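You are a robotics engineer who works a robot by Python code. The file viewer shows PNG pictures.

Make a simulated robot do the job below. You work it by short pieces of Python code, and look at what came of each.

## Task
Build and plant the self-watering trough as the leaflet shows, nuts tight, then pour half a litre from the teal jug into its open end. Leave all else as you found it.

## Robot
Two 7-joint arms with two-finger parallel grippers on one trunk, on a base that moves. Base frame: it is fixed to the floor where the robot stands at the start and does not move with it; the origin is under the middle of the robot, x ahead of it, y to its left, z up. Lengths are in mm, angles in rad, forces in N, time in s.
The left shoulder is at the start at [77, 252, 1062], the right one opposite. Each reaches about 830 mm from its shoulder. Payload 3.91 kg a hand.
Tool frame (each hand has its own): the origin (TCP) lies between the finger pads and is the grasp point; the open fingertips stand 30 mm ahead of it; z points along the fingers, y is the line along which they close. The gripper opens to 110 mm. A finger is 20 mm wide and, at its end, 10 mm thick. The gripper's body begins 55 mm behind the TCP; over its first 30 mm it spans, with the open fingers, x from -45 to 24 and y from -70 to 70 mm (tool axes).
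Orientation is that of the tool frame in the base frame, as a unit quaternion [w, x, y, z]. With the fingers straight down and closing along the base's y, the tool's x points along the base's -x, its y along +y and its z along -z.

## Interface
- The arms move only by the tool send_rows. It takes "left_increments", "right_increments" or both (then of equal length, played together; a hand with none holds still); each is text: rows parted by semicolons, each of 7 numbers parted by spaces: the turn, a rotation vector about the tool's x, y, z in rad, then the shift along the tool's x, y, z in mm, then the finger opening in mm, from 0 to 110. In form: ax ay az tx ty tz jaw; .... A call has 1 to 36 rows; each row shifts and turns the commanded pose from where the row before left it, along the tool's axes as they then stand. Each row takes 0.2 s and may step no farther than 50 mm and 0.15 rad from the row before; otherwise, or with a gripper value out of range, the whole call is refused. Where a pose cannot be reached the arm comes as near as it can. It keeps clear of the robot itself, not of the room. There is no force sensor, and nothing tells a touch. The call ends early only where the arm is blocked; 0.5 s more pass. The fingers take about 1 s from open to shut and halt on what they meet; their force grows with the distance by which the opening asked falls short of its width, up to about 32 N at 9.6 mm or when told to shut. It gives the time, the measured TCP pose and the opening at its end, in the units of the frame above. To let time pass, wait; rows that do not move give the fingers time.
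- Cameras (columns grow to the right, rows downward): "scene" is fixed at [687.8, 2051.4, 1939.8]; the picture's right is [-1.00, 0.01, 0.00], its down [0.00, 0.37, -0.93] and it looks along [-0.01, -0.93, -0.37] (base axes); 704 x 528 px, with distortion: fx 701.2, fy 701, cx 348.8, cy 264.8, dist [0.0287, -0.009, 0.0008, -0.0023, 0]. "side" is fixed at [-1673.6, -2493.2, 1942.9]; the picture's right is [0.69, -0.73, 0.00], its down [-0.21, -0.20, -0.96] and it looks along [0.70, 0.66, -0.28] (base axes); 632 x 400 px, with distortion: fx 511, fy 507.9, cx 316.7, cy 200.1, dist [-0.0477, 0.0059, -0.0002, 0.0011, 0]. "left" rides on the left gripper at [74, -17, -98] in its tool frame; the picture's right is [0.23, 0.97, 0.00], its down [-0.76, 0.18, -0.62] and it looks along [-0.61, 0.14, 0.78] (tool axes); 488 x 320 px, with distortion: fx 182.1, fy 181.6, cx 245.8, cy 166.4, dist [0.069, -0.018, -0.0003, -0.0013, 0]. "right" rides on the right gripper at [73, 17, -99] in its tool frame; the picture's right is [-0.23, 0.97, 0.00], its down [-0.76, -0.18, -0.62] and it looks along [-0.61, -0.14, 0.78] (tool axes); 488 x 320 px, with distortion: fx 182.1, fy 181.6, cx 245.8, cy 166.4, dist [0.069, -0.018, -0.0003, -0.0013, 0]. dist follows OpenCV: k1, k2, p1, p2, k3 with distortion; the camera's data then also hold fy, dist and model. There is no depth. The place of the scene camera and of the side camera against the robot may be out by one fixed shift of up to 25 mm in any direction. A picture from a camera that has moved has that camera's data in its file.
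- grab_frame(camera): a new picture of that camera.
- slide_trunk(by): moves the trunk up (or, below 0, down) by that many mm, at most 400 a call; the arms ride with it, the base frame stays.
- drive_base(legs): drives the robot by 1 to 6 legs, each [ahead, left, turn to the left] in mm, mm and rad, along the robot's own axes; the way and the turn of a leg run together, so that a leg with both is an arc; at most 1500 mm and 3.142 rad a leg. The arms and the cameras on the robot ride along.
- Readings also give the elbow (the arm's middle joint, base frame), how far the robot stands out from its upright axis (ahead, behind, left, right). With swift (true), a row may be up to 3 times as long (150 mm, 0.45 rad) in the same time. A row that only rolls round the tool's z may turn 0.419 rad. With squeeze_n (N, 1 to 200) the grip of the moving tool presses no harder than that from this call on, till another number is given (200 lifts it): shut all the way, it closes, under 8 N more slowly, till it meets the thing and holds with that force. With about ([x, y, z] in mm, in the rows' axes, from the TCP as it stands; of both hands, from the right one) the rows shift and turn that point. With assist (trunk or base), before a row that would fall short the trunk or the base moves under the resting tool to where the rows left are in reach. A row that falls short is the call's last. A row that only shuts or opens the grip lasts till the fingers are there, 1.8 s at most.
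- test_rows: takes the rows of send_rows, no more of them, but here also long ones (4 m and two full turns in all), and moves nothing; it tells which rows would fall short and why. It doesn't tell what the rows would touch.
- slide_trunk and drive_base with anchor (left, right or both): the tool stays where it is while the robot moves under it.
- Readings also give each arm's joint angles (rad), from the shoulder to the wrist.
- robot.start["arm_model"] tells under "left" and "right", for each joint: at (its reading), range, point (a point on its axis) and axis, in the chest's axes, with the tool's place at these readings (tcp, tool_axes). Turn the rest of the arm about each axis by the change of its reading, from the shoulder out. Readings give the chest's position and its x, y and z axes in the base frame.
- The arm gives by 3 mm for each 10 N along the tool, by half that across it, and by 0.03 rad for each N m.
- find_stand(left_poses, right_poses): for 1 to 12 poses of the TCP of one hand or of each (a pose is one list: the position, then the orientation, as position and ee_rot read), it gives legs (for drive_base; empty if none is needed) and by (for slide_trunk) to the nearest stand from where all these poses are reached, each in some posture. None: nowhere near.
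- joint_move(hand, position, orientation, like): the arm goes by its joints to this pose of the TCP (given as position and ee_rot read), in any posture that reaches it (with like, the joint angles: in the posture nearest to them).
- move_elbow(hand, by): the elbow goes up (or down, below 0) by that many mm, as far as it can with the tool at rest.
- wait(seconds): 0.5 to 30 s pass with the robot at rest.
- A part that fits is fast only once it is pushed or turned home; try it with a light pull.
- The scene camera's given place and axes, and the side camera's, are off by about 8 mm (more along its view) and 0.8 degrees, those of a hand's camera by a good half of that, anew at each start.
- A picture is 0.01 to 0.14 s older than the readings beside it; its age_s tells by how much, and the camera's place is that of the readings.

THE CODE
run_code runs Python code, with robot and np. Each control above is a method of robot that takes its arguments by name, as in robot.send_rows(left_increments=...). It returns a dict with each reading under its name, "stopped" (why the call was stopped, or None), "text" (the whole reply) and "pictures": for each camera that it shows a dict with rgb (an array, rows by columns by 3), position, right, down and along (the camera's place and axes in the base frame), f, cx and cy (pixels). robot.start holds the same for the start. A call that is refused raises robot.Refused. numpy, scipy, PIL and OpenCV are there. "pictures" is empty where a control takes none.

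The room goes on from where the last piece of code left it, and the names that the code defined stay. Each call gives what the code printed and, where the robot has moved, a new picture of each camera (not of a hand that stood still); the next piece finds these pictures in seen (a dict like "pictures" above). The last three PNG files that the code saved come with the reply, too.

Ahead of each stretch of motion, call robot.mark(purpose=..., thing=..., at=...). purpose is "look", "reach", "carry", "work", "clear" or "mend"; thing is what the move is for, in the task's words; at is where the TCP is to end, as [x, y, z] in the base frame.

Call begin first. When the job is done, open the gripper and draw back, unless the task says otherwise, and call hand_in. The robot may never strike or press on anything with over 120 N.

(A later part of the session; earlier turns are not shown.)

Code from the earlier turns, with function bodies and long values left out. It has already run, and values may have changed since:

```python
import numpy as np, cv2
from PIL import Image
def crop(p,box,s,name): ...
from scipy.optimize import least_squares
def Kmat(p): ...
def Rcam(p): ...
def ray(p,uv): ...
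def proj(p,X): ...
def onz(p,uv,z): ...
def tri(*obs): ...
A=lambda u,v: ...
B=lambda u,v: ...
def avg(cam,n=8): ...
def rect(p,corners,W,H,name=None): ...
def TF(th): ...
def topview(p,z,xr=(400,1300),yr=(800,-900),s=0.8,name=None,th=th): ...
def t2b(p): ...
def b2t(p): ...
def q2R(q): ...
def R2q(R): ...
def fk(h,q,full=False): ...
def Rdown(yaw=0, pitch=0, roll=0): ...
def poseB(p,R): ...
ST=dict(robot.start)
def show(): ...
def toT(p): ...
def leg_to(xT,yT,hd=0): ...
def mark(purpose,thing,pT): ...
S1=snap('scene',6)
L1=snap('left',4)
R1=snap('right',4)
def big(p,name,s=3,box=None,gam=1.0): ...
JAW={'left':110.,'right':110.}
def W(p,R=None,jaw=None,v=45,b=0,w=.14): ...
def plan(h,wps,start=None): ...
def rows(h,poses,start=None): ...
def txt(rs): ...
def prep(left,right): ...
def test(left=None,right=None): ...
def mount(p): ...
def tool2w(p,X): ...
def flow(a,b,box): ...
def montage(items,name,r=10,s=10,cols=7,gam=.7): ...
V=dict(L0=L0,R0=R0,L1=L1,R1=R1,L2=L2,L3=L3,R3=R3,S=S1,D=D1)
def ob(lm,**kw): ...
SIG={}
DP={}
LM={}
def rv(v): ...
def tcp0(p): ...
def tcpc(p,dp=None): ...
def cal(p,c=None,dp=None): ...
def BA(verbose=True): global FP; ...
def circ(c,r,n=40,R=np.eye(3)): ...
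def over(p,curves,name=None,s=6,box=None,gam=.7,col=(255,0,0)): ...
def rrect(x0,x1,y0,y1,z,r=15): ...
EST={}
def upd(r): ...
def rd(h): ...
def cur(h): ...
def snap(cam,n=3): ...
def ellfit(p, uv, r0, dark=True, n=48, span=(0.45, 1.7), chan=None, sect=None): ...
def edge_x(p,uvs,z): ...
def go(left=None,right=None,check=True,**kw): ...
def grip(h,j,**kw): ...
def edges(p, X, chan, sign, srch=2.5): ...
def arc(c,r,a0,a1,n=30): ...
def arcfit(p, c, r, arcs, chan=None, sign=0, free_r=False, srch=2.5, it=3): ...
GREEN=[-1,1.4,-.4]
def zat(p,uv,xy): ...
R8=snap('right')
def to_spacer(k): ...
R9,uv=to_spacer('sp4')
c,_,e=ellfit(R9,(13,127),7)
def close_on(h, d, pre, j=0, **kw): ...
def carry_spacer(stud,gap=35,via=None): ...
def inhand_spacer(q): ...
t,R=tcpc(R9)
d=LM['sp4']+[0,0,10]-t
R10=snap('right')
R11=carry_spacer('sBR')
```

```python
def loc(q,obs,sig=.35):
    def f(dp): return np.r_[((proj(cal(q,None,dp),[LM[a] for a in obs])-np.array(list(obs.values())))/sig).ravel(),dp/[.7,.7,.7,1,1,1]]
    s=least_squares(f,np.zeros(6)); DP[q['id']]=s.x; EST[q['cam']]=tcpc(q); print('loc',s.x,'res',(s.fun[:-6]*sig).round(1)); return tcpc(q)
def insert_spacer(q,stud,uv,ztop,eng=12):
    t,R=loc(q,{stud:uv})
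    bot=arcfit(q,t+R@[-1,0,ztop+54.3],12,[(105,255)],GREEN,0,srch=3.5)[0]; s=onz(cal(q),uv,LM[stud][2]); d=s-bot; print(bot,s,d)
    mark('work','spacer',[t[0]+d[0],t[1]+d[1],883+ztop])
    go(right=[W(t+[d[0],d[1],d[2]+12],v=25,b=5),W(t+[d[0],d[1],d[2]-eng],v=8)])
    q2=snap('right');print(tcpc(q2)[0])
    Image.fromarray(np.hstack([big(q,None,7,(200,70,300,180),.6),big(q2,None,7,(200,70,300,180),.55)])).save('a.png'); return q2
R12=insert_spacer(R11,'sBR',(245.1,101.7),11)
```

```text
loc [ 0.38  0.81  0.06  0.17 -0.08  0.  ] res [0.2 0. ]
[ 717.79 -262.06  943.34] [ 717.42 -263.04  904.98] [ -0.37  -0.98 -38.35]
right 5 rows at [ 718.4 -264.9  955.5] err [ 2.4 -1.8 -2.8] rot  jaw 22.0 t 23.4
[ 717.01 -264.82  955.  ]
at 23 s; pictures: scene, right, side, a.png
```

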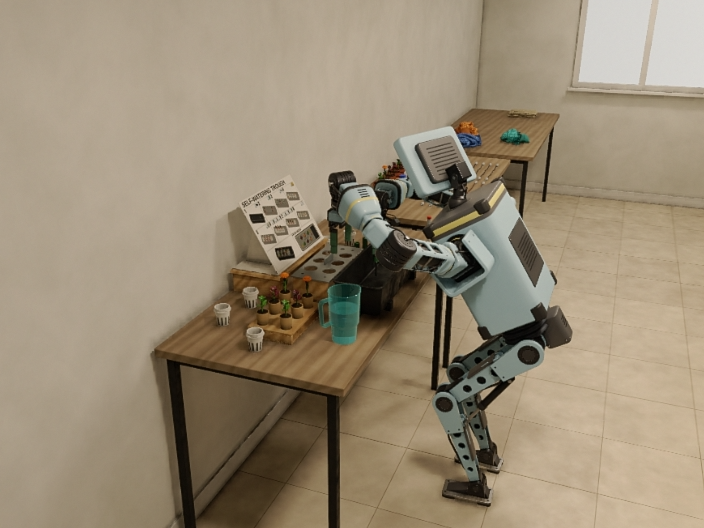

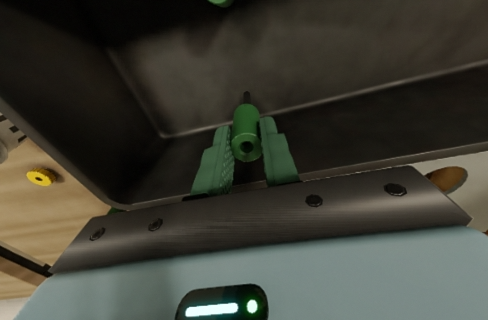

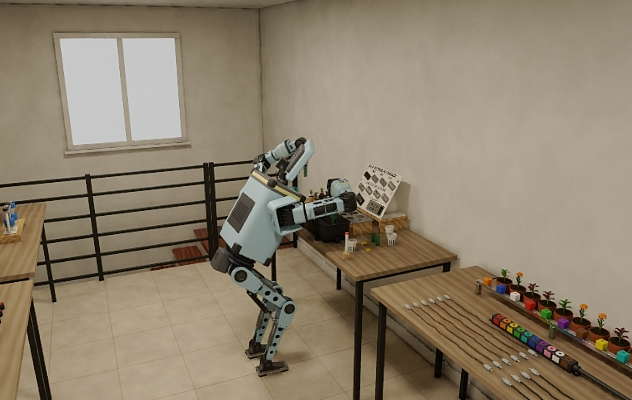

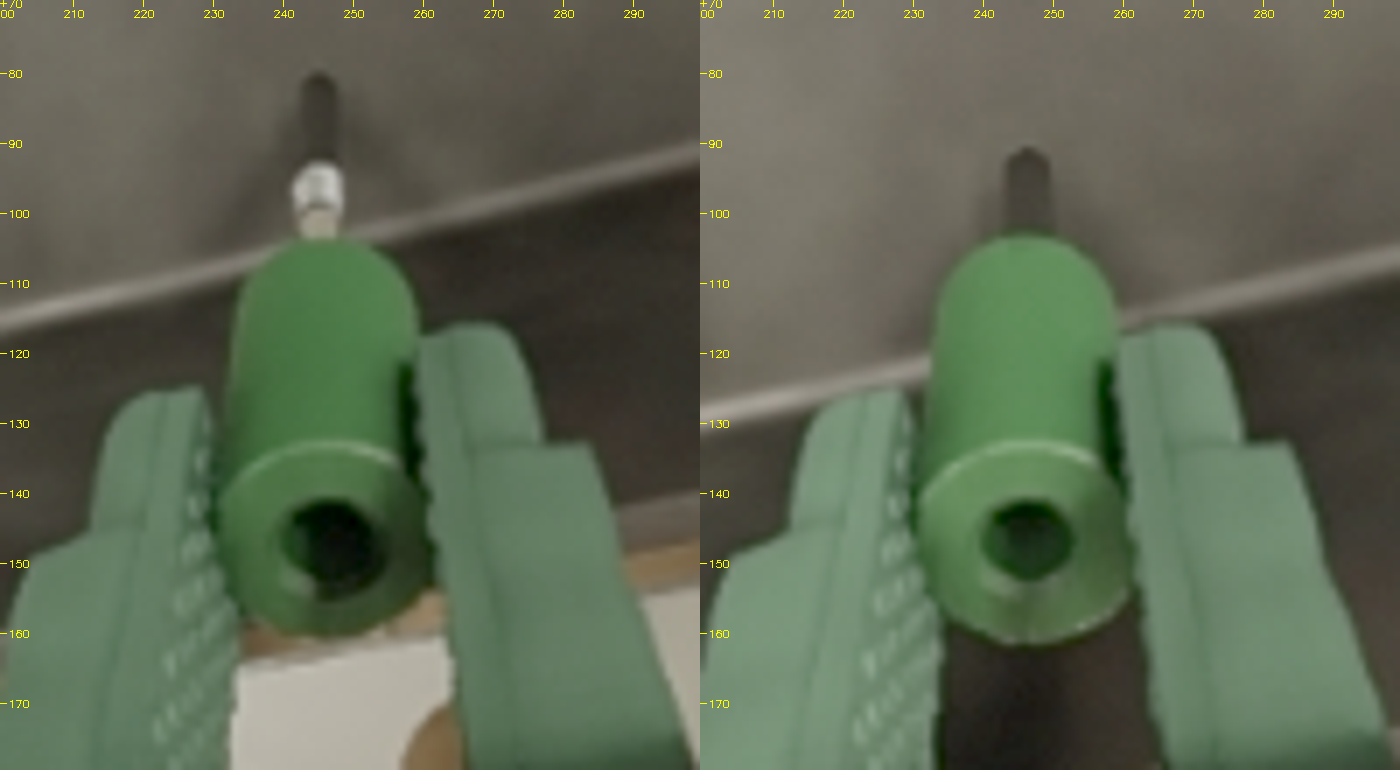

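```python
def seat_spacer(ztop):
    t=cur('right')[0]
    go(right=[W([t[0],t[1]+.4,883.5+ztop],v=22)])
    grip('right',38); return snap('right')
R13=seat_spacer(11)
R14,uv=to_spacer('sp2')
Image.fromarray(np.hstack([big(R13,None,6,(190,80,310,200),.55),over(R14,[circ(LM[k],r) for k in('sp2','sp3') for r in(5,12)],None,6,(190,80,310,200))])).save('a.png')
```

```text
right 3 rows at [ 717.5 -265.2  894. ] err [ 0.5 -0.8 -0.5] rot  jaw 21.9 t 24.4
right jaw 38.2 [ 717.4 -265.3  894.1]
right 12 rows at [ 877.8 -470.9  885.1] err [-1.   0.9  1.3] rot [ 2.  9. -5.] jaw 44.3 t 27.8
hole [245.23 146.89] (11.366905212402344, 14.377147674560547) [ 878.63 -471.05  873.33] tool [-1.43 -0.88 11.45]
at 28 s; pictures: scene, right, side, a.png
```

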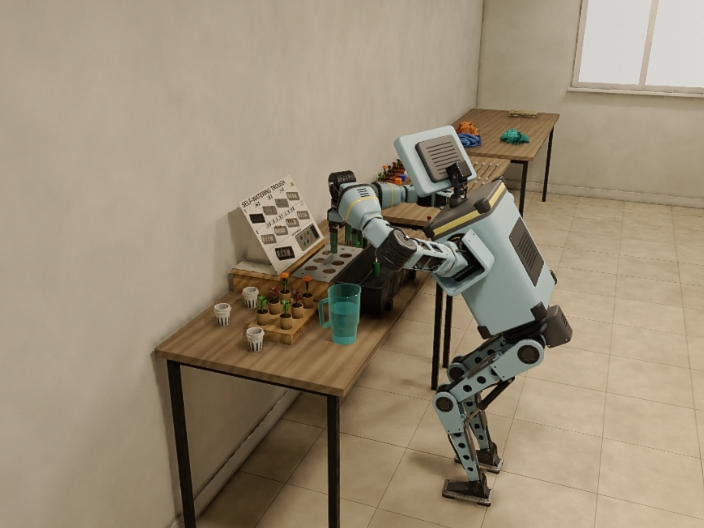

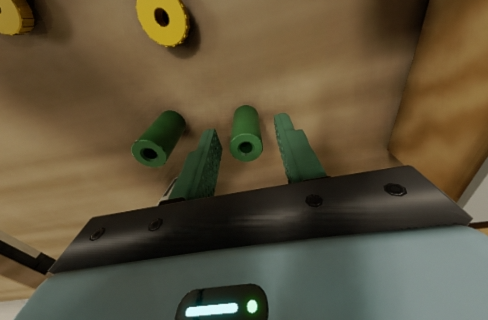

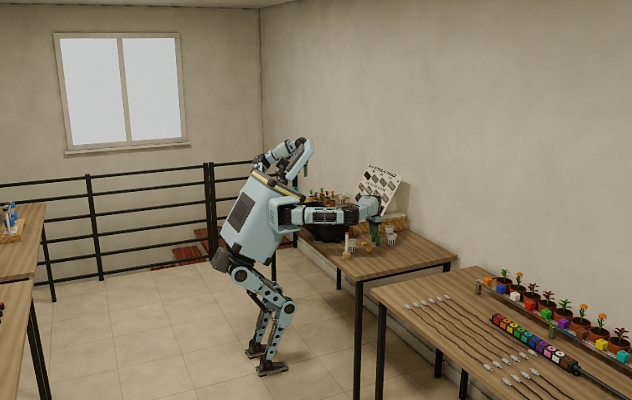

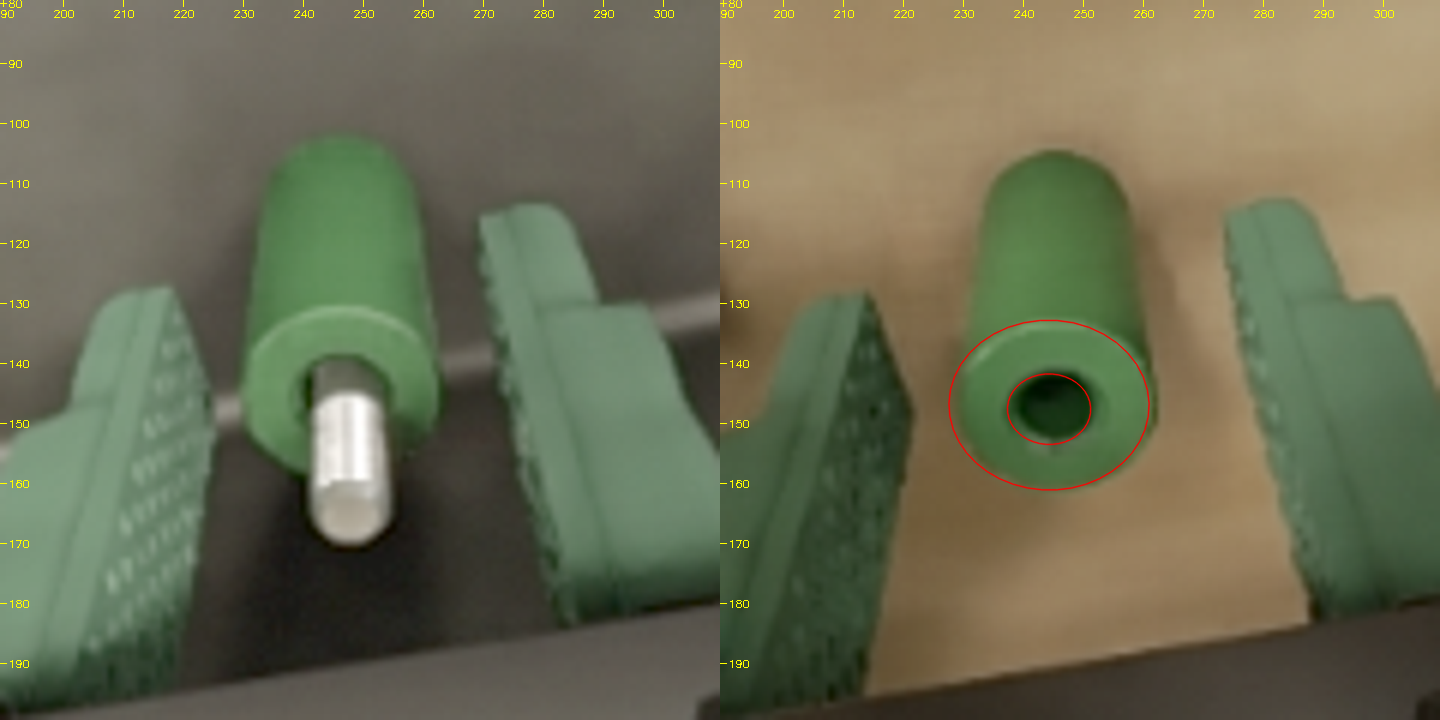

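```python
V['R14']=R14; ob('sp2',R14=tuple(uv)); c,_,e=ellfit(R14,(149,153),6); ob('sp3',R14=tuple(c+[0,.5])); c2,_,e=ellfit(R14,(162,18),7.5); print(c,c2); ob('n1',R14=tuple(c2))
V['R13']=R13; ob('sBR',R13=(247.7,164.7)); V['R11']=R11; ob('sBR',R11=(245.1,101.7)); ob('pFL',R11=(458.5,145)); SIG[('pFL','R11')]=1
BA(['sp2','sp3','n1','sBR','sBL','sFL'])
t,R=tcpc(R14);EST['right']=(t,R); d=LM['sp2']+[0,0,11]-t; print(d)
close_on('right',[0,d[1],0],32)
s=LM['sBL'];p=cur('right')[0]
mark('carry','spacer',[s[0],s[1],s[2]+106])
go(right=[W([p[0],p[1],1035],Rdown(),b=45),W([s[0]-3,-230,1035],b=80),W([s[0]-3,s[1]-105,s[2]+106])])
upd(robot.drive_base(legs=[[0,105,0]]));show()
R15=snap('right');inhand_spacer(R15)
over(R15,[circ(LM[k],3.7) for k in('sBL','sFL')],'a.png',8,(205,60,295,180),.5)
```

```text
[147.73 153.76] [161.19  16.75]
  big cFR R3 [0.62 0.69]
cost 40.6 n 150 FP [-0.12  0.97  0.12]
left [-0.76 -0.38 -8.31  2.04  2.64  3.98] +- [0.7 0.4 1.1 3.  1.7 1.4]
right [-5.39 -0.77 -0.62 -2.75 -1.58  0.12] +- [0.6 0.3 1.1 2.2 1.8 1.7]
scene [ -1.97   4.8    7.17 -14.33  -2.87   4.96] +- [8.3 7.9 8.4 2.6 2.9 3.2]
side [ -1.31 -18.84 -14.4    0.23  -1.14  -0.17] +- [12.6 12.8 15.3  4.3  4.3  5.3]
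sp2 [ 878.5 -471.5  873.9] [0.8 0.5 1.3]
sp3 [ 868.1 -541.3  873.9] [0.8 0.7 1.3]
n1 [ 798.5 -506.   833.8] [0.7 0.5 1.4]
sBR [ 717.1 -263.3  905.3] [0.7 0.4 1.3]
sBL [716.2  26.  890.9] [1.  0.7 1.3]
sFL [625.5  24.4 905.3] [0.9 0.8 1.3]
[ 0.83 -0.77  0.34]
right jaw 22.3 [ 877.9 -471.4  885.3]
Traceback (most recent call last):
  File "code26", line 9, in <module>
    go(right=[W([p[0],p[1],1035],Rdown(),b=45),W([s[0]-3,-230,1035],b=80),W([s[0]-3,s[1]-105,s[2]+106])])
    ~~^^^^^^^^^^^^^^^^^^^^^^^^^^^^^^^^^^^^^^^^^^^^^^^^^^^^^^^^^^^^^^^^^^^^^^^^^^^^^^^^^^^^^^^^^^^^^^^^^^^
  File "code18", line 6, in go
    if 'every row is in reach' not in t['text']: raise Exception('not moved: '+t['text'])
                                                 ^^^^^^^^^^^^^^^^^^^^^^^^^^^^^^^^^^^^^^^^
Exception: not moved: right hand would fall short: row 13 (row 13: the arm would meet the robot's body; short by 8.0 mm and 0.0 rad; another posture of the arm reaches the last pose; with assist the robot looks for a place from which the rows are in reach)
at 29 s; pictures: scene, right, side
```

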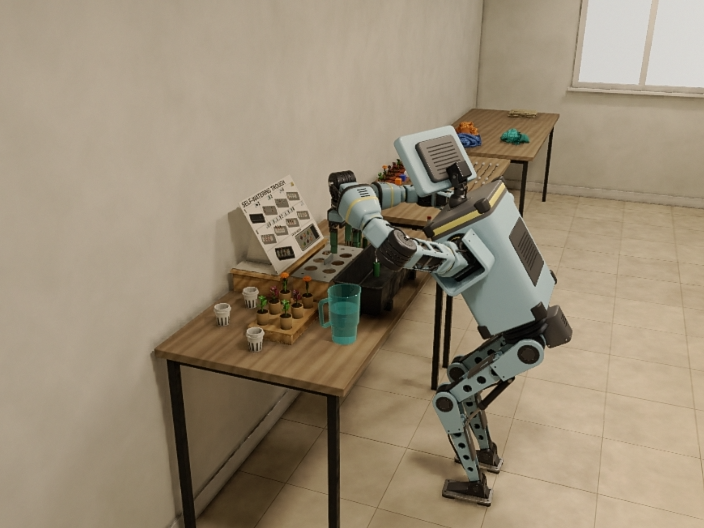

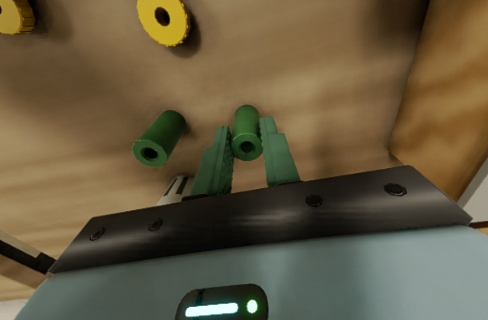

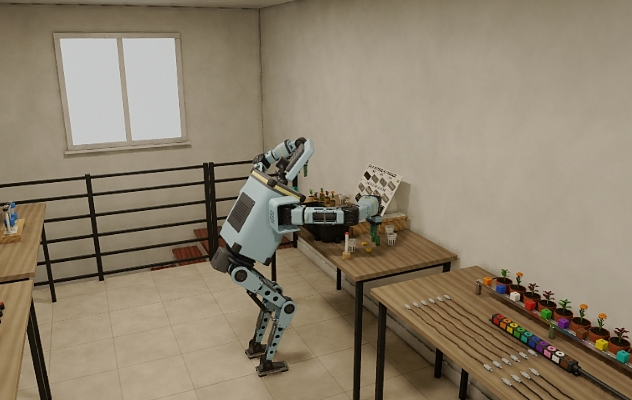

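```python
for x,y in[(713,-120),(713,-160),(626,-140),(626,-170),(626,-200)]:
    print(x,y,end=' ');test(right=[W([p[0],p[1],1035],Rdown(),b=45),W([x,-260,1035],b=80),W([x,y,1005]),W([x,y,893])])
```

```text
713 -120 15 rows: every row is in reach
713 -160 15 rows: every row is in reach
626 -140 16 rows: every row is in reach
626 -170 16 rows: every row is in reach
626 -200 15 rows: every row is in reach
at 29 s; pictures: scene, side
```

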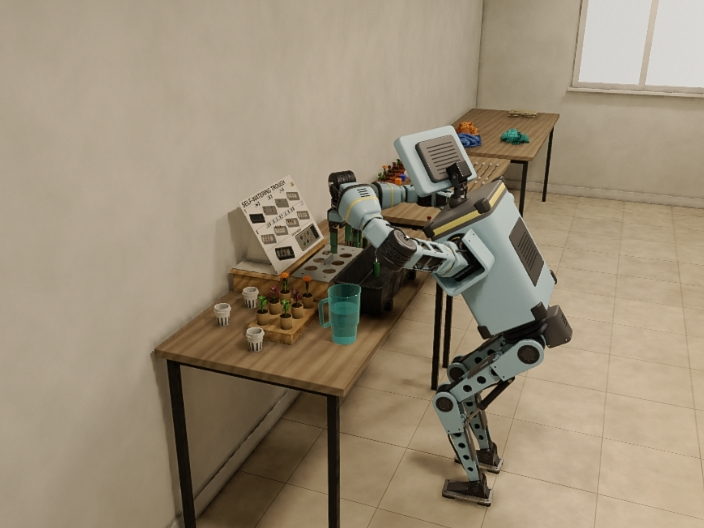

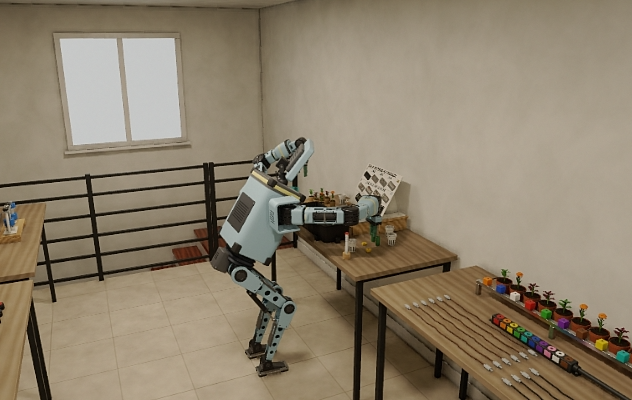

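```python
mark('carry','spacer',[s[0],s[1],s[2]+106])
go(right=[W([p[0],p[1],1035],Rdown(),b=45),W([s[0]-3,-260,1035],b=60),W([s[0]-3,s[1]-170,s[2]+106])])
upd(robot.drive_base(legs=[[0,170,0]]));show()
R15=snap('right');inhand_spacer(R15)
over(R15,[circ(LM[k],3.7) for k in('sBL','sFL')],'a.png',8,(205,60,295,180),.5)
```

```text
right 12 rows at [ 713.5 -146.2  994. ] err [ 0.3 -2.2 -2.9] rot [ 2.  0. -5.] jaw 22.3 t 31.8
left [ 686.9  344.4 1141.7] z [ 0.03 -0.01 -1.  ] y [-0.01  1.   -0.01] jaw 110.1 q [2.951, 1.127, -1.798, 1.728, 2.005, -1.998, 0.658] elb [ 453.  489. 1186.]
right [712.1  29.5 994. ] z [ 0. -0. -1.] y [-0.  1. -0.] jaw 22.3 q [2.409, 0.007, -1.545, 1.471, -1.297, 1.627, -1.66] elb [ 657. -274. 1161.]
base [259.5 -53.5   0. ] 0.009 chest [ 317.  -51. 1077.] t 34.1
top/bot [0.8  1.11 7.  ] [-0.7   0.38 61.3 ] [-2.57 -0.25 13.  ] [-2.74 -0.21 67.3 ]
at 34 s; pictures: scene, right, left, side, a.png
```

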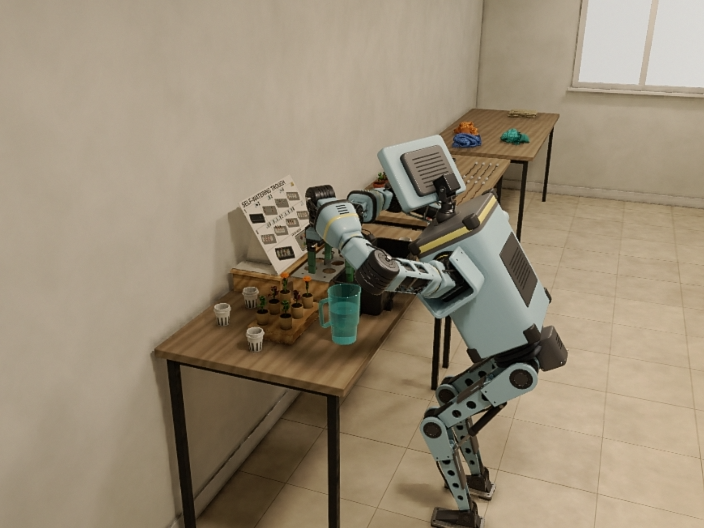

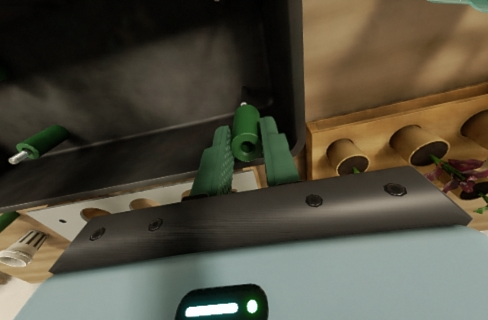

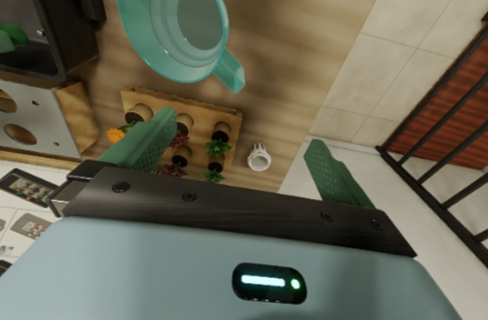

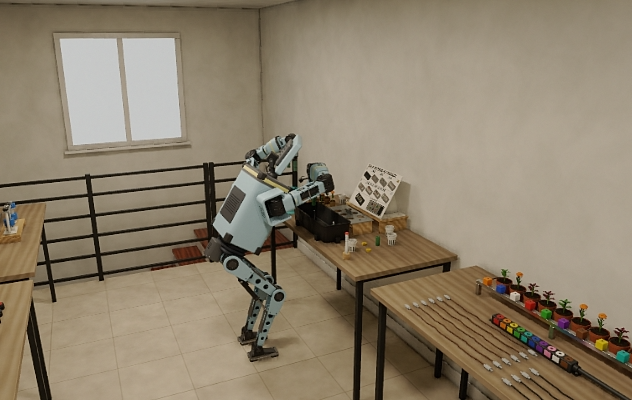

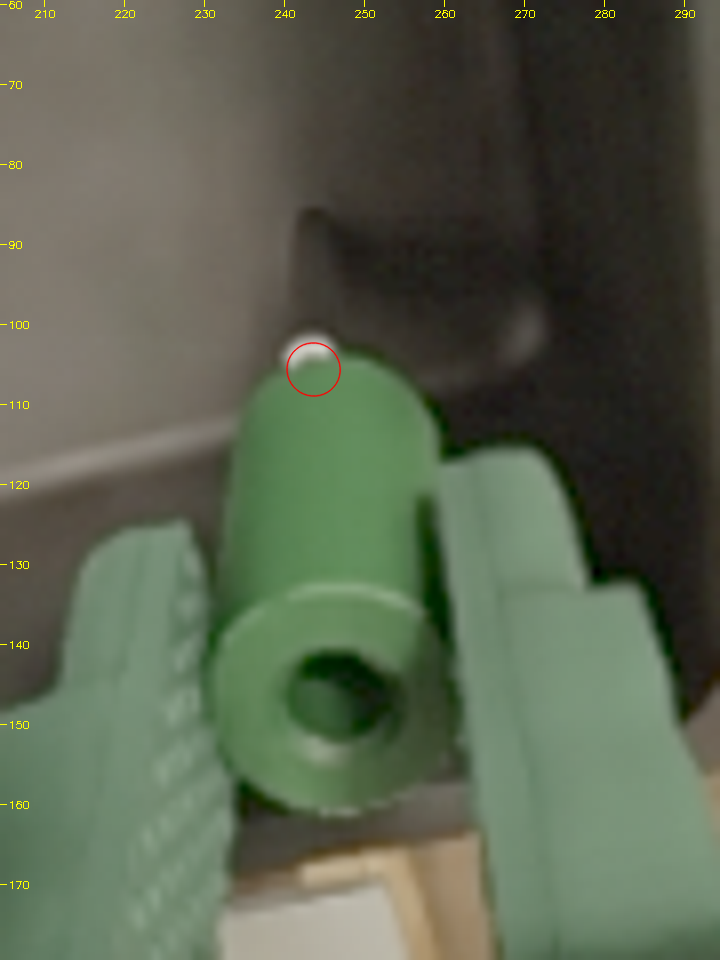

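```python
L5=snap('left',4);S5=snap('scene',4)
def ontool(p,uv,axis,val):
    q=cal(p); t,R=q['tcp']; o,d=ray(q,uv); o=R.T@(o-t); d=R.T@d; return o+d*(val-o[axis])/d[axis]
print([ontool(R15,uv,0,10).round(1) for uv in[(260,117),(272,116),(277.5,133),(283.5,132.5),(299,181)]])
big(R15,'a.png',5,(200,0,340,190),.5)
for z in(938,):
    print([onz(cal(R15),uv,z).round(1) for uv in[(288.5,10),(295,120),(303,10),(305,120)]])
print([onz(cal(R15),uv,829).round(1) for uv in[(267,60),(271,100),(215,118)]])
```

```text
[array([10. , 13.2, 31.1]), array([10. , 21.9, 28.2]), array([10. , 22.5,  2.2]), array([10. , 26.1,  1.3]), array([ 10. ,  25.8, -42.1])]
[array([647.6,  72.2, 938. ]), array([722.4,  72.4, 938. ]), array([649.8,  81. , 938. ]), array([724.5,  81. , 938. ])]
[array([690.1,  61.5, 829. ]), array([739.5,  59.6, 829. ]), array([747. , -27.1, 829. ])]
at 34 s; pictures: a.png
```

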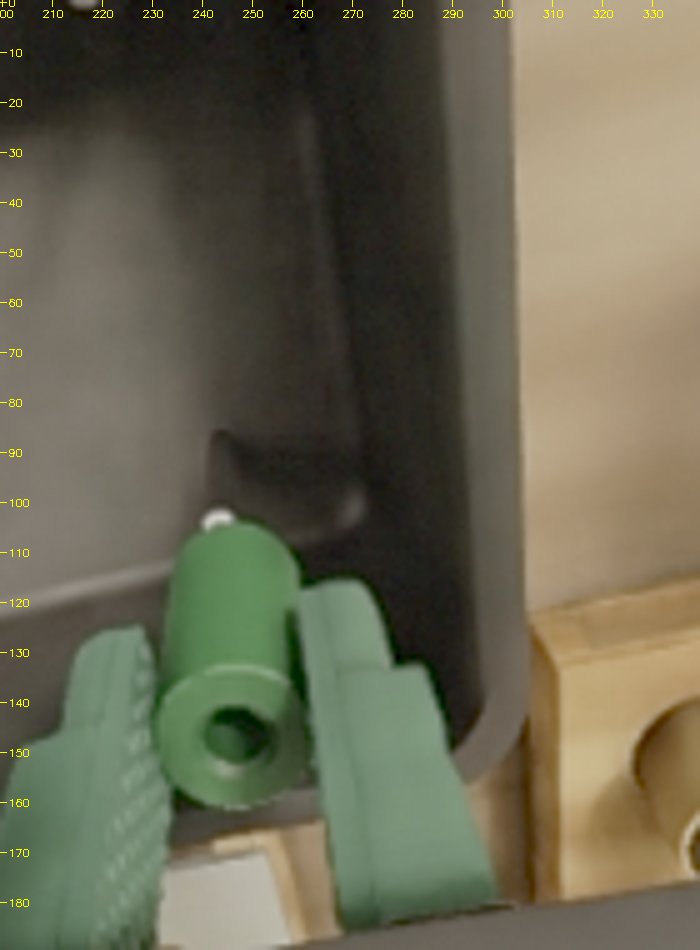

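```python
R16=insert_spacer(R15,'sBL',(243.3,105.5),11.8)
```

```text
loc [ 0.24  0.29  0.06  0.06 -0.05  0.  ] res [0.1 0. ]
[714.35  29.87 926.93] [716.15  25.93 890.87] [  1.8   -3.94 -36.06]
right 4 rows at [714.2  25.2 946.3] err [ 0.5 -1.   1.3] rot  jaw 22.3 t 36.0
[713.98  25.07 946.37]
at 36 s; pictures: scene, right, side, a.png
```

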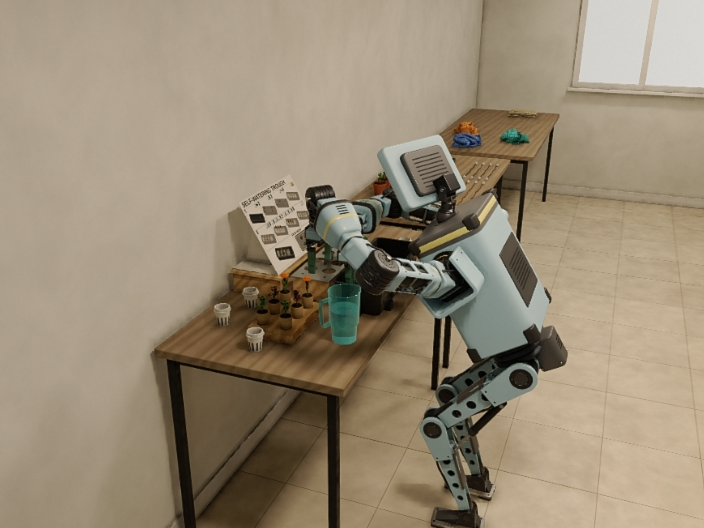

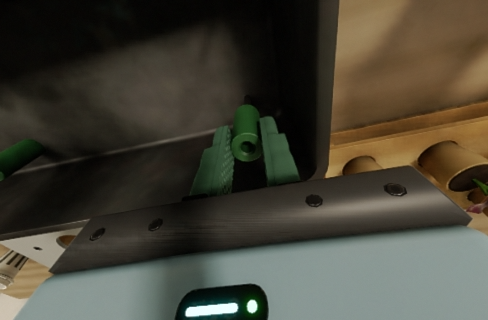

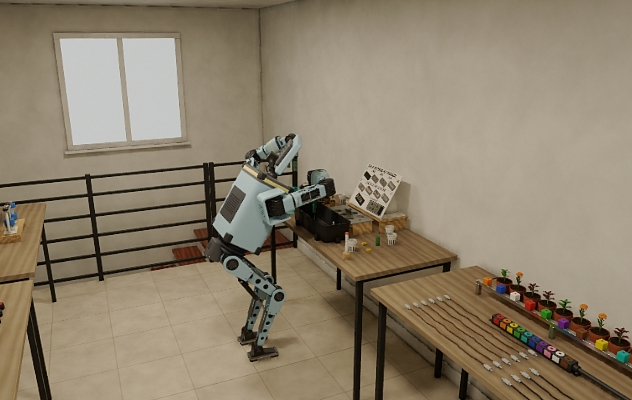

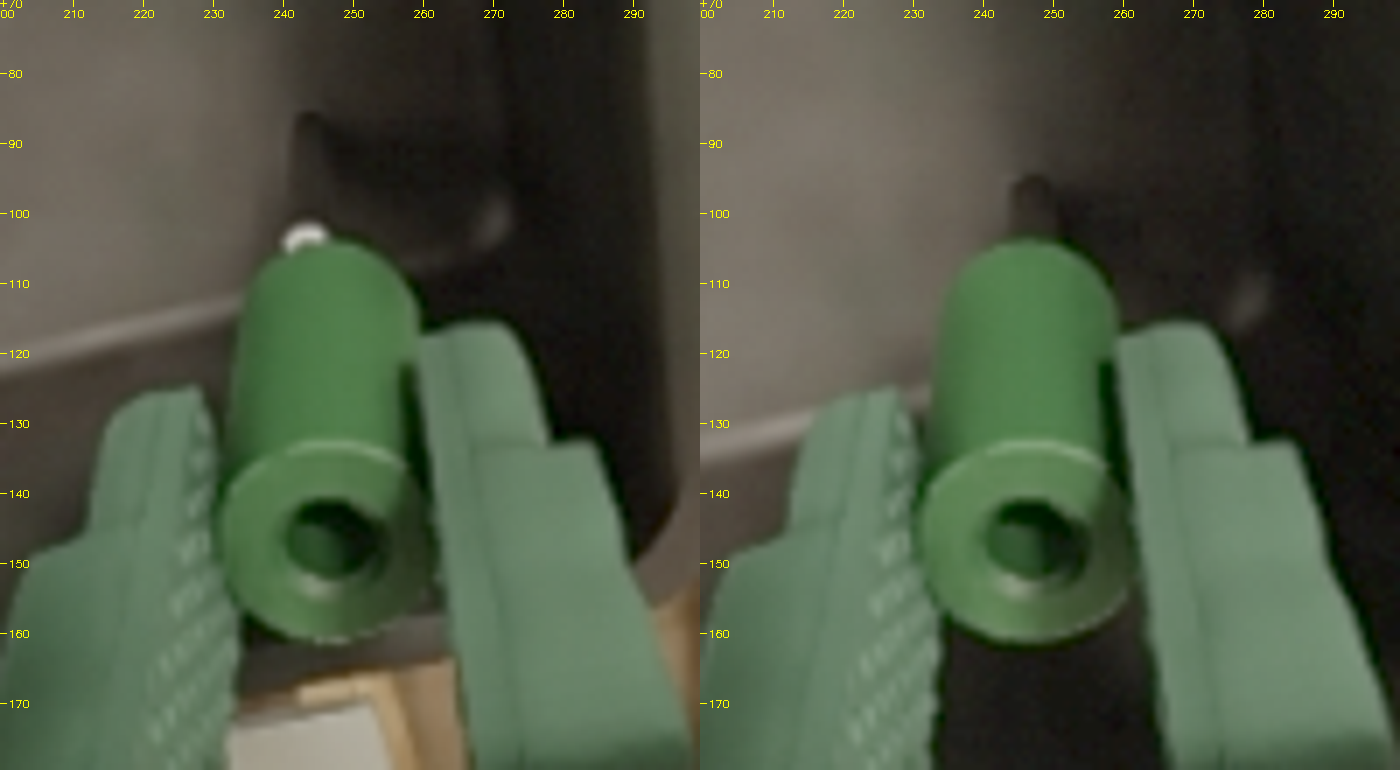

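```python
R17=seat_spacer(11.8)
R18,uv=to_spacer('sp3')
Image.fromarray(np.hstack([big(R17,None,6,(190,80,310,200),.55),over(R18,[circ(LM[k],r) for k in('sp3',) for r in(5,12)],None,6,(190,80,310,200))])).save('a.png')
```

```text
right 3 rows at [714.7  25.4 895. ] err [ 0.7 -0.1 -0.3] rot  jaw 22.3 t 36.9
right jaw 37.4 [716.5  24.8 896.2]
Traceback (most recent call last):
  File "code31", line 3, in <module>
    R18,uv=to_spacer('sp3')
           ~~~~~~~~~^^^^^^^
  File "code22", line 5, in to_spacer
    go(right=[W([p[0],p[1],1005],Rdown(),jaw=44,b=35),W([s[0],s[1],1005],b=50),W([s[0],s[1],930],b=10),W([s[0],s[1],s[2]+10.5],v=25)])
    ~~^^^^^^^^^^^^^^^^^^^^^^^^^^^^^^^^^^^^^^^^^^^^^^^^^^^^^^^^^^^^^^^^^^^^^^^^^^^^^^^^^^^^^^^^^^^^^^^^^^^^^^^^^^^^^^^^^^^^^^^^^^^^^^^^
  File "code18", line 6, in go
    if 'every row is in reach' not in t['text']: raise Exception('not moved: '+t['text'])
                                                 ^^^^^^^^^^^^^^^^^^^^^^^^^^^^^^^^^^^^^^^^
Exception: not moved: right hand would fall short: row 16 (row 16: joint 7 at its end (1 is at the shoulder); short by 6.0 mm and 0.0 rad; another posture of the arm reaches the last pose; with assist the robot looks for a place from which the rows are in reach)
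at 37 s; pictures: scene, right, side
```

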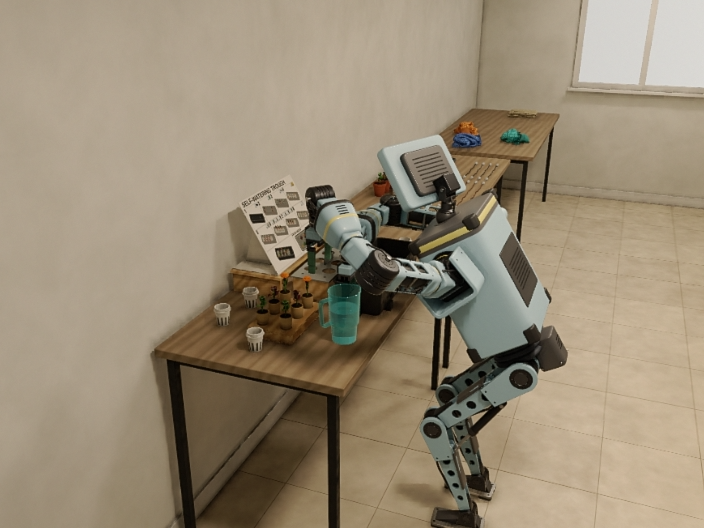

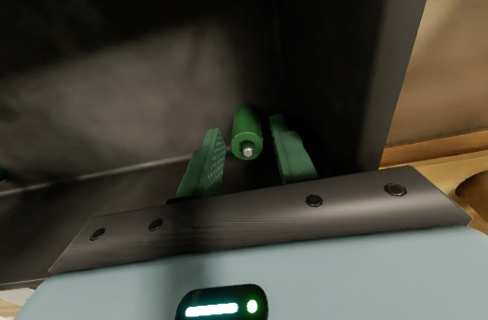

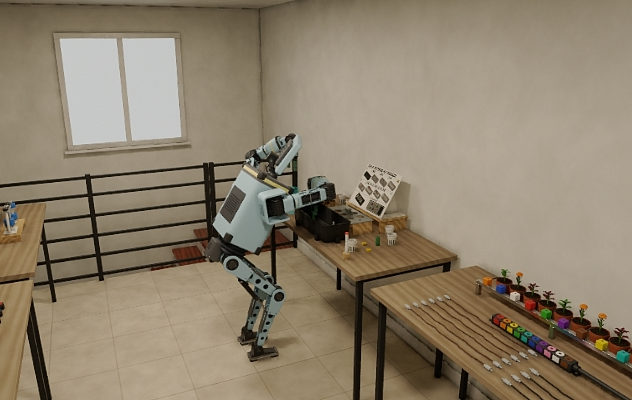

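```python
def to_spacer(k,yaw=0):
    p=cur('right')[0]; s=LM[k]
    mark('reach','spacer',[s[0],s[1],s[2]+10])
    go(right=[W([p[0],p[1],1005],Rdown(),b=35),W([s[0],s[1],1005],Rdown(yaw),jaw=44,b=50),W([s[0],s[1],930],b=10),W([s[0],s[1],s[2]+12],v=25)])
    q=snap('right'); t,R=tcpc(q)
    c,pts,e=ellfit(q,proj(cal(q),s)[0],6.3); X=onz(cal(q),c+[0,.5],s[2]); print('hole',c,e[1],X,'tool',R.T@(X-t))
    return q,c+[0,.5]
R18,uv=to_spacer('sp3',-.5);show()
Image.fromarray(np.hstack([big(R17,None,6,(190,80,310,200),.55),over(R18,[circ(LM[k],r) for k in('sp3',) for r in(5,12)],None,6,(190,80,310,200))])).save('a.png')
```

```text
right 19 rows at [ 867.  -539.9  883.7] err [-1.1  1.4 -2.2] rot [0. 4. 1.] jaw 44.0 t 41.7
hole [246.55 148.75] (13.971924781799316, 17.52131462097168) [ 868.27 -540.99  873.92] tool [-2.1  -0.04  9.69]
left [ 686.9  344.7 1142.1] z [ 0.03 -0.01 -1.  ] y [-0.    1.   -0.01] jaw 110.1 q [2.962, 1.121, -1.792, 1.719, 2.011, -2.009, 0.658] elb [ 453.  490. 1182.]
right [ 866.5 -540.   883.6] z [-0.  0. -1.] y [ 0.48  0.88 -0.  ] jaw 44.0 q [2.229, 0.934, -1.705, 1.065, -1.491, 1.55, -2.512] elb [ 559. -550. 1076.]
base [259.5 -53.2   0. ] 0.009 chest [ 318.  -49. 1072.] t 41.7
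at 42 s; pictures: scene, right, side, a.png
```

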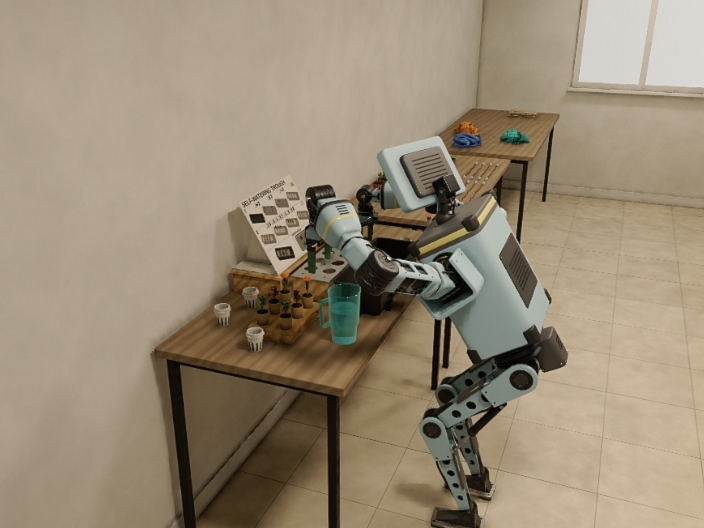

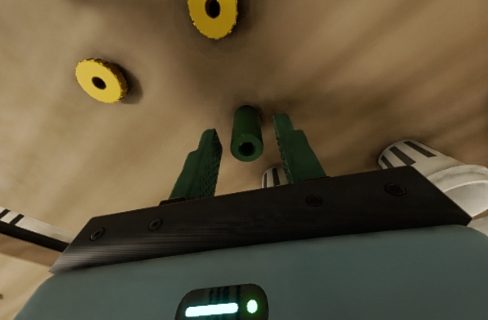

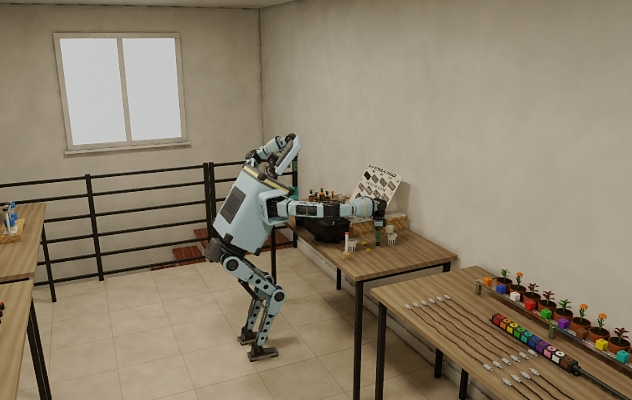

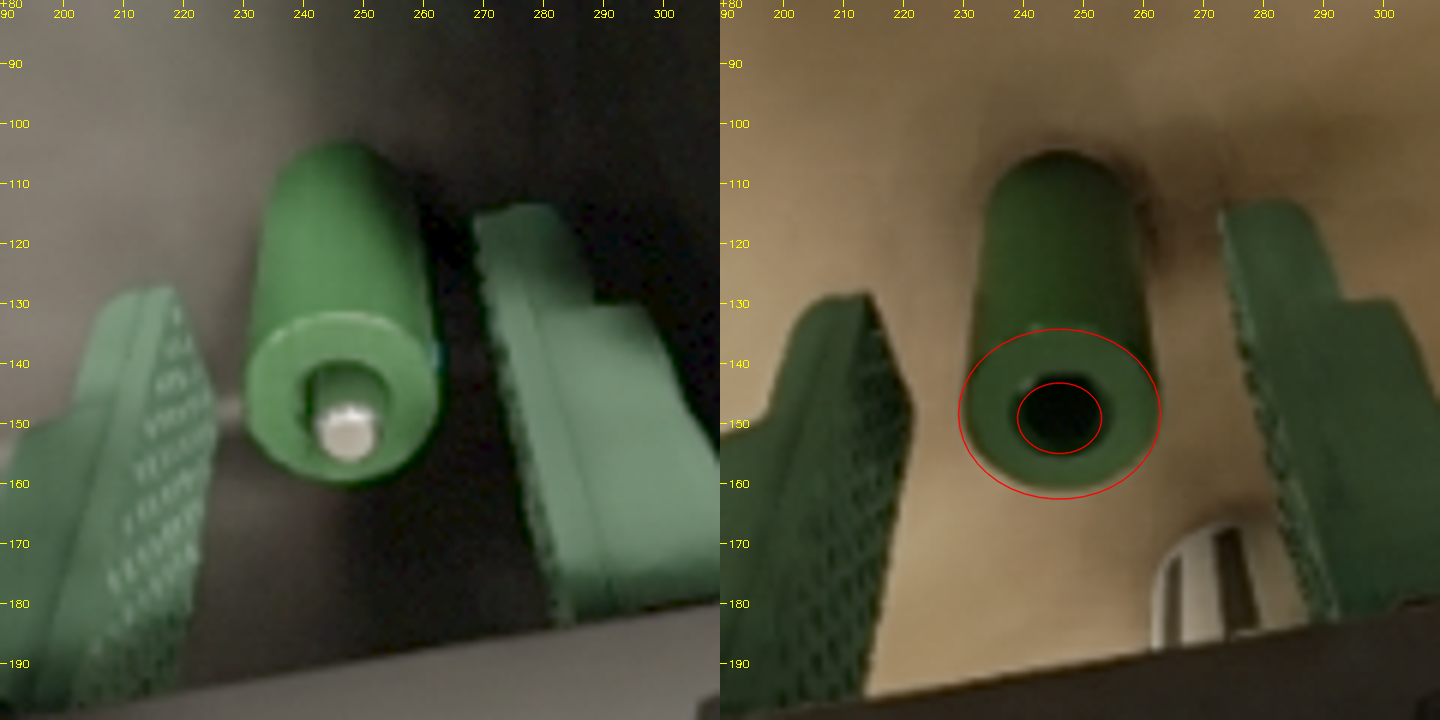

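```python
V['R18']=R18; ob('sp3',R18=(246.5,148.4)); c,_,e=ellfit(R18,(98.5,82),6); c2,_,e2=ellfit(R18,(213,8),7.5); print(c,c2); ob('n2',R18=tuple(c)); ob('n1',R18=tuple(c2)); SIG[('n1','R18')]=.8
V['R17']=R17; ob('sBL',R17=(247.3,152.2)); V['R15']=R15; ob('sBL',R15=(243.3,105.5)); ob('sBR',R15=(13,161)); SIG[('sBR','R15')]=1
BA(['sp3','n1','n2','sBR','sBL','sFL','sFR'])
EST['right']=tcpc(R18); print(tcpc(R18)[0][2]-LM['sp3'][2])
grip('right',0)
p=cur('right')[0]; s=LM['sFL']
wr=[W([p[0],p[1],1035],Rdown(-.5),b=45),W([s[0]+20,s[1]-150,1035],Rdown(-.05),b=80),W([s[0],s[1],s[2]+106],Rdown())]
mark('carry','spacer',wr[-1]['p']); go(right=wr)
R19=snap('right');inhand_spacer(R19)
over(R19,[circ(LM[k],3.7) for k in('sBL','sFL')],'a.png',8,(205,60,295,180),.5)
```

```text
[98.48 82.64] [212.33   8.66]
  big cFR R3 [0.62 0.68]
cost 45.3 n 162 FP [-0.12  0.97  0.14]
left [-0.73 -0.29 -8.24  1.83  2.    3.96] +- [0.7 0.4 1.  2.7 1.6 1.3]
right [-5.39 -0.73 -0.65 -2.6  -1.86  1.08] +- [0.6 0.3 1.1 2.1 1.5 1.5]
scene [ -0.97   3.9    6.97 -14.36  -2.65   5.26] +- [8.2 7.7 8.4 2.6 2.8 3.2]
side [ -2.33 -17.24 -15.23   0.4   -0.67  -0.3 ] +- [12.5 12.6 15.4  4.3  4.2  5.2]
sp3 [ 867.8 -540.7  874.3] [0.7 0.6 1.2]
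n1 [ 798.5 -506.1  833.6] [0.6 0.5 1.3]
n2 [ 771.1 -601.7  833.7] [0.7 0.7 1.3]
sBR [ 717.2 -263.2  905.2] [0.7 0.4 1.2]
sBL [716.2  25.7 891.2] [0.8 0.4 1.3]
sFL [625.7  24.3 905.3] [0.8 0.7 1.2]
sFR [ 627.9 -263.7  891.2] [0.6 0.4 1.2]
9.381861755654995
right jaw 22.5 [ 867.  -539.8  883.8]
right 17 rows at [ 624.6   24.8 1007.2] err [-1.1  0.5 -4.1] rot [ 3. -4. -7.] jaw 22.5 t 46.3
top/bot [0.22 0.46 7.  ] [-1.13  0.59 61.31] [-3.73 -0.61 13.01] [-3.17  0.01 67.31]
at 46 s; pictures: scene, right, side, a.png
```

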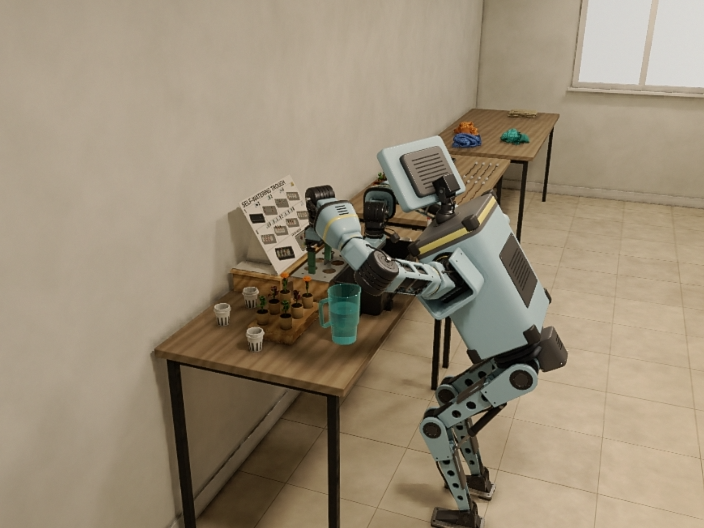

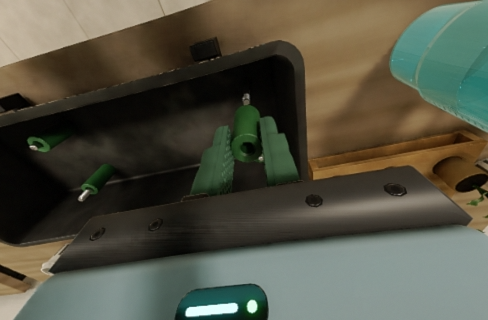

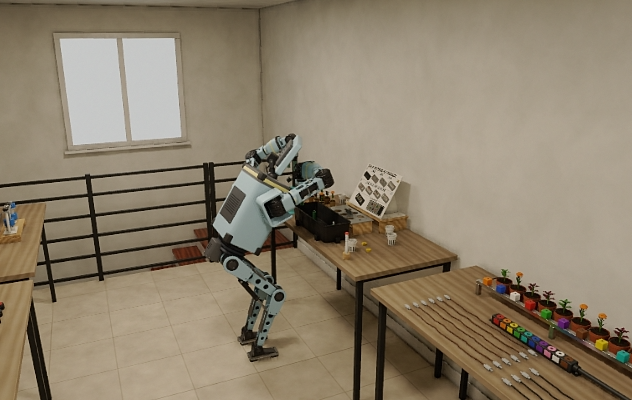

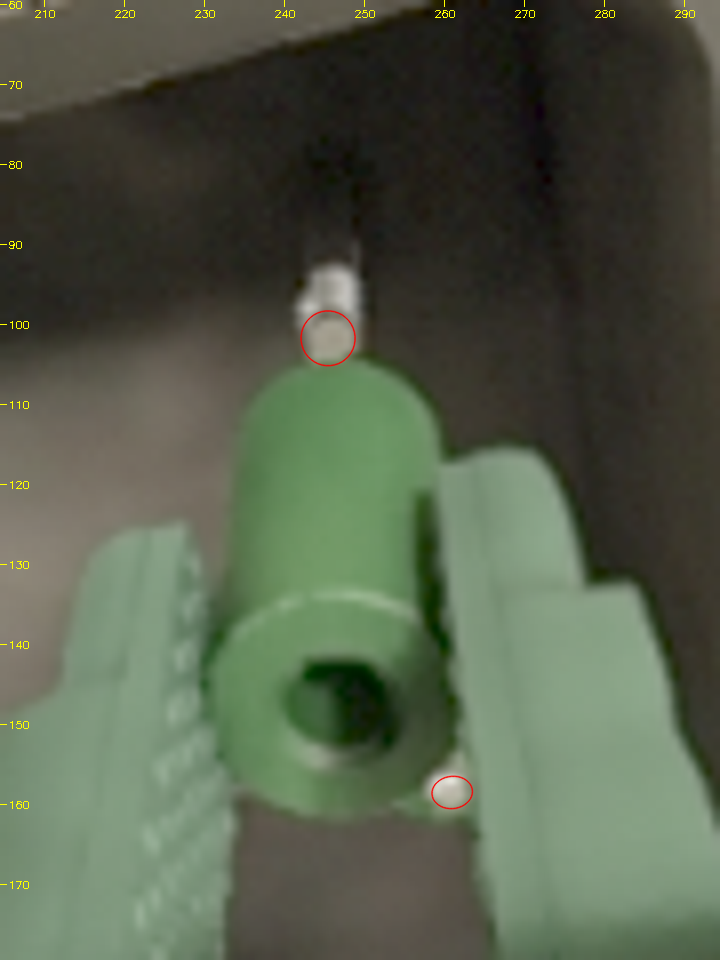

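```python
R20=insert_spacer(R19,'sFL',(245.6,101.9),10.3)
```

```text
loc [-0.07 -0.06 -0.02 -0.01  0.01 -0.  ] res [-0. -0.]
[627.19  24.97 942.23] [625.71  24.29 905.25] [ -1.49  -0.68 -36.98]
right 4 rows at [624.1  24.2 960.8] err [0.9 0.2 3. ] rot  jaw 22.5 t 47.5
[623.48  24.69 960.68]
at 47 s; pictures: scene, right, side, a.png
```

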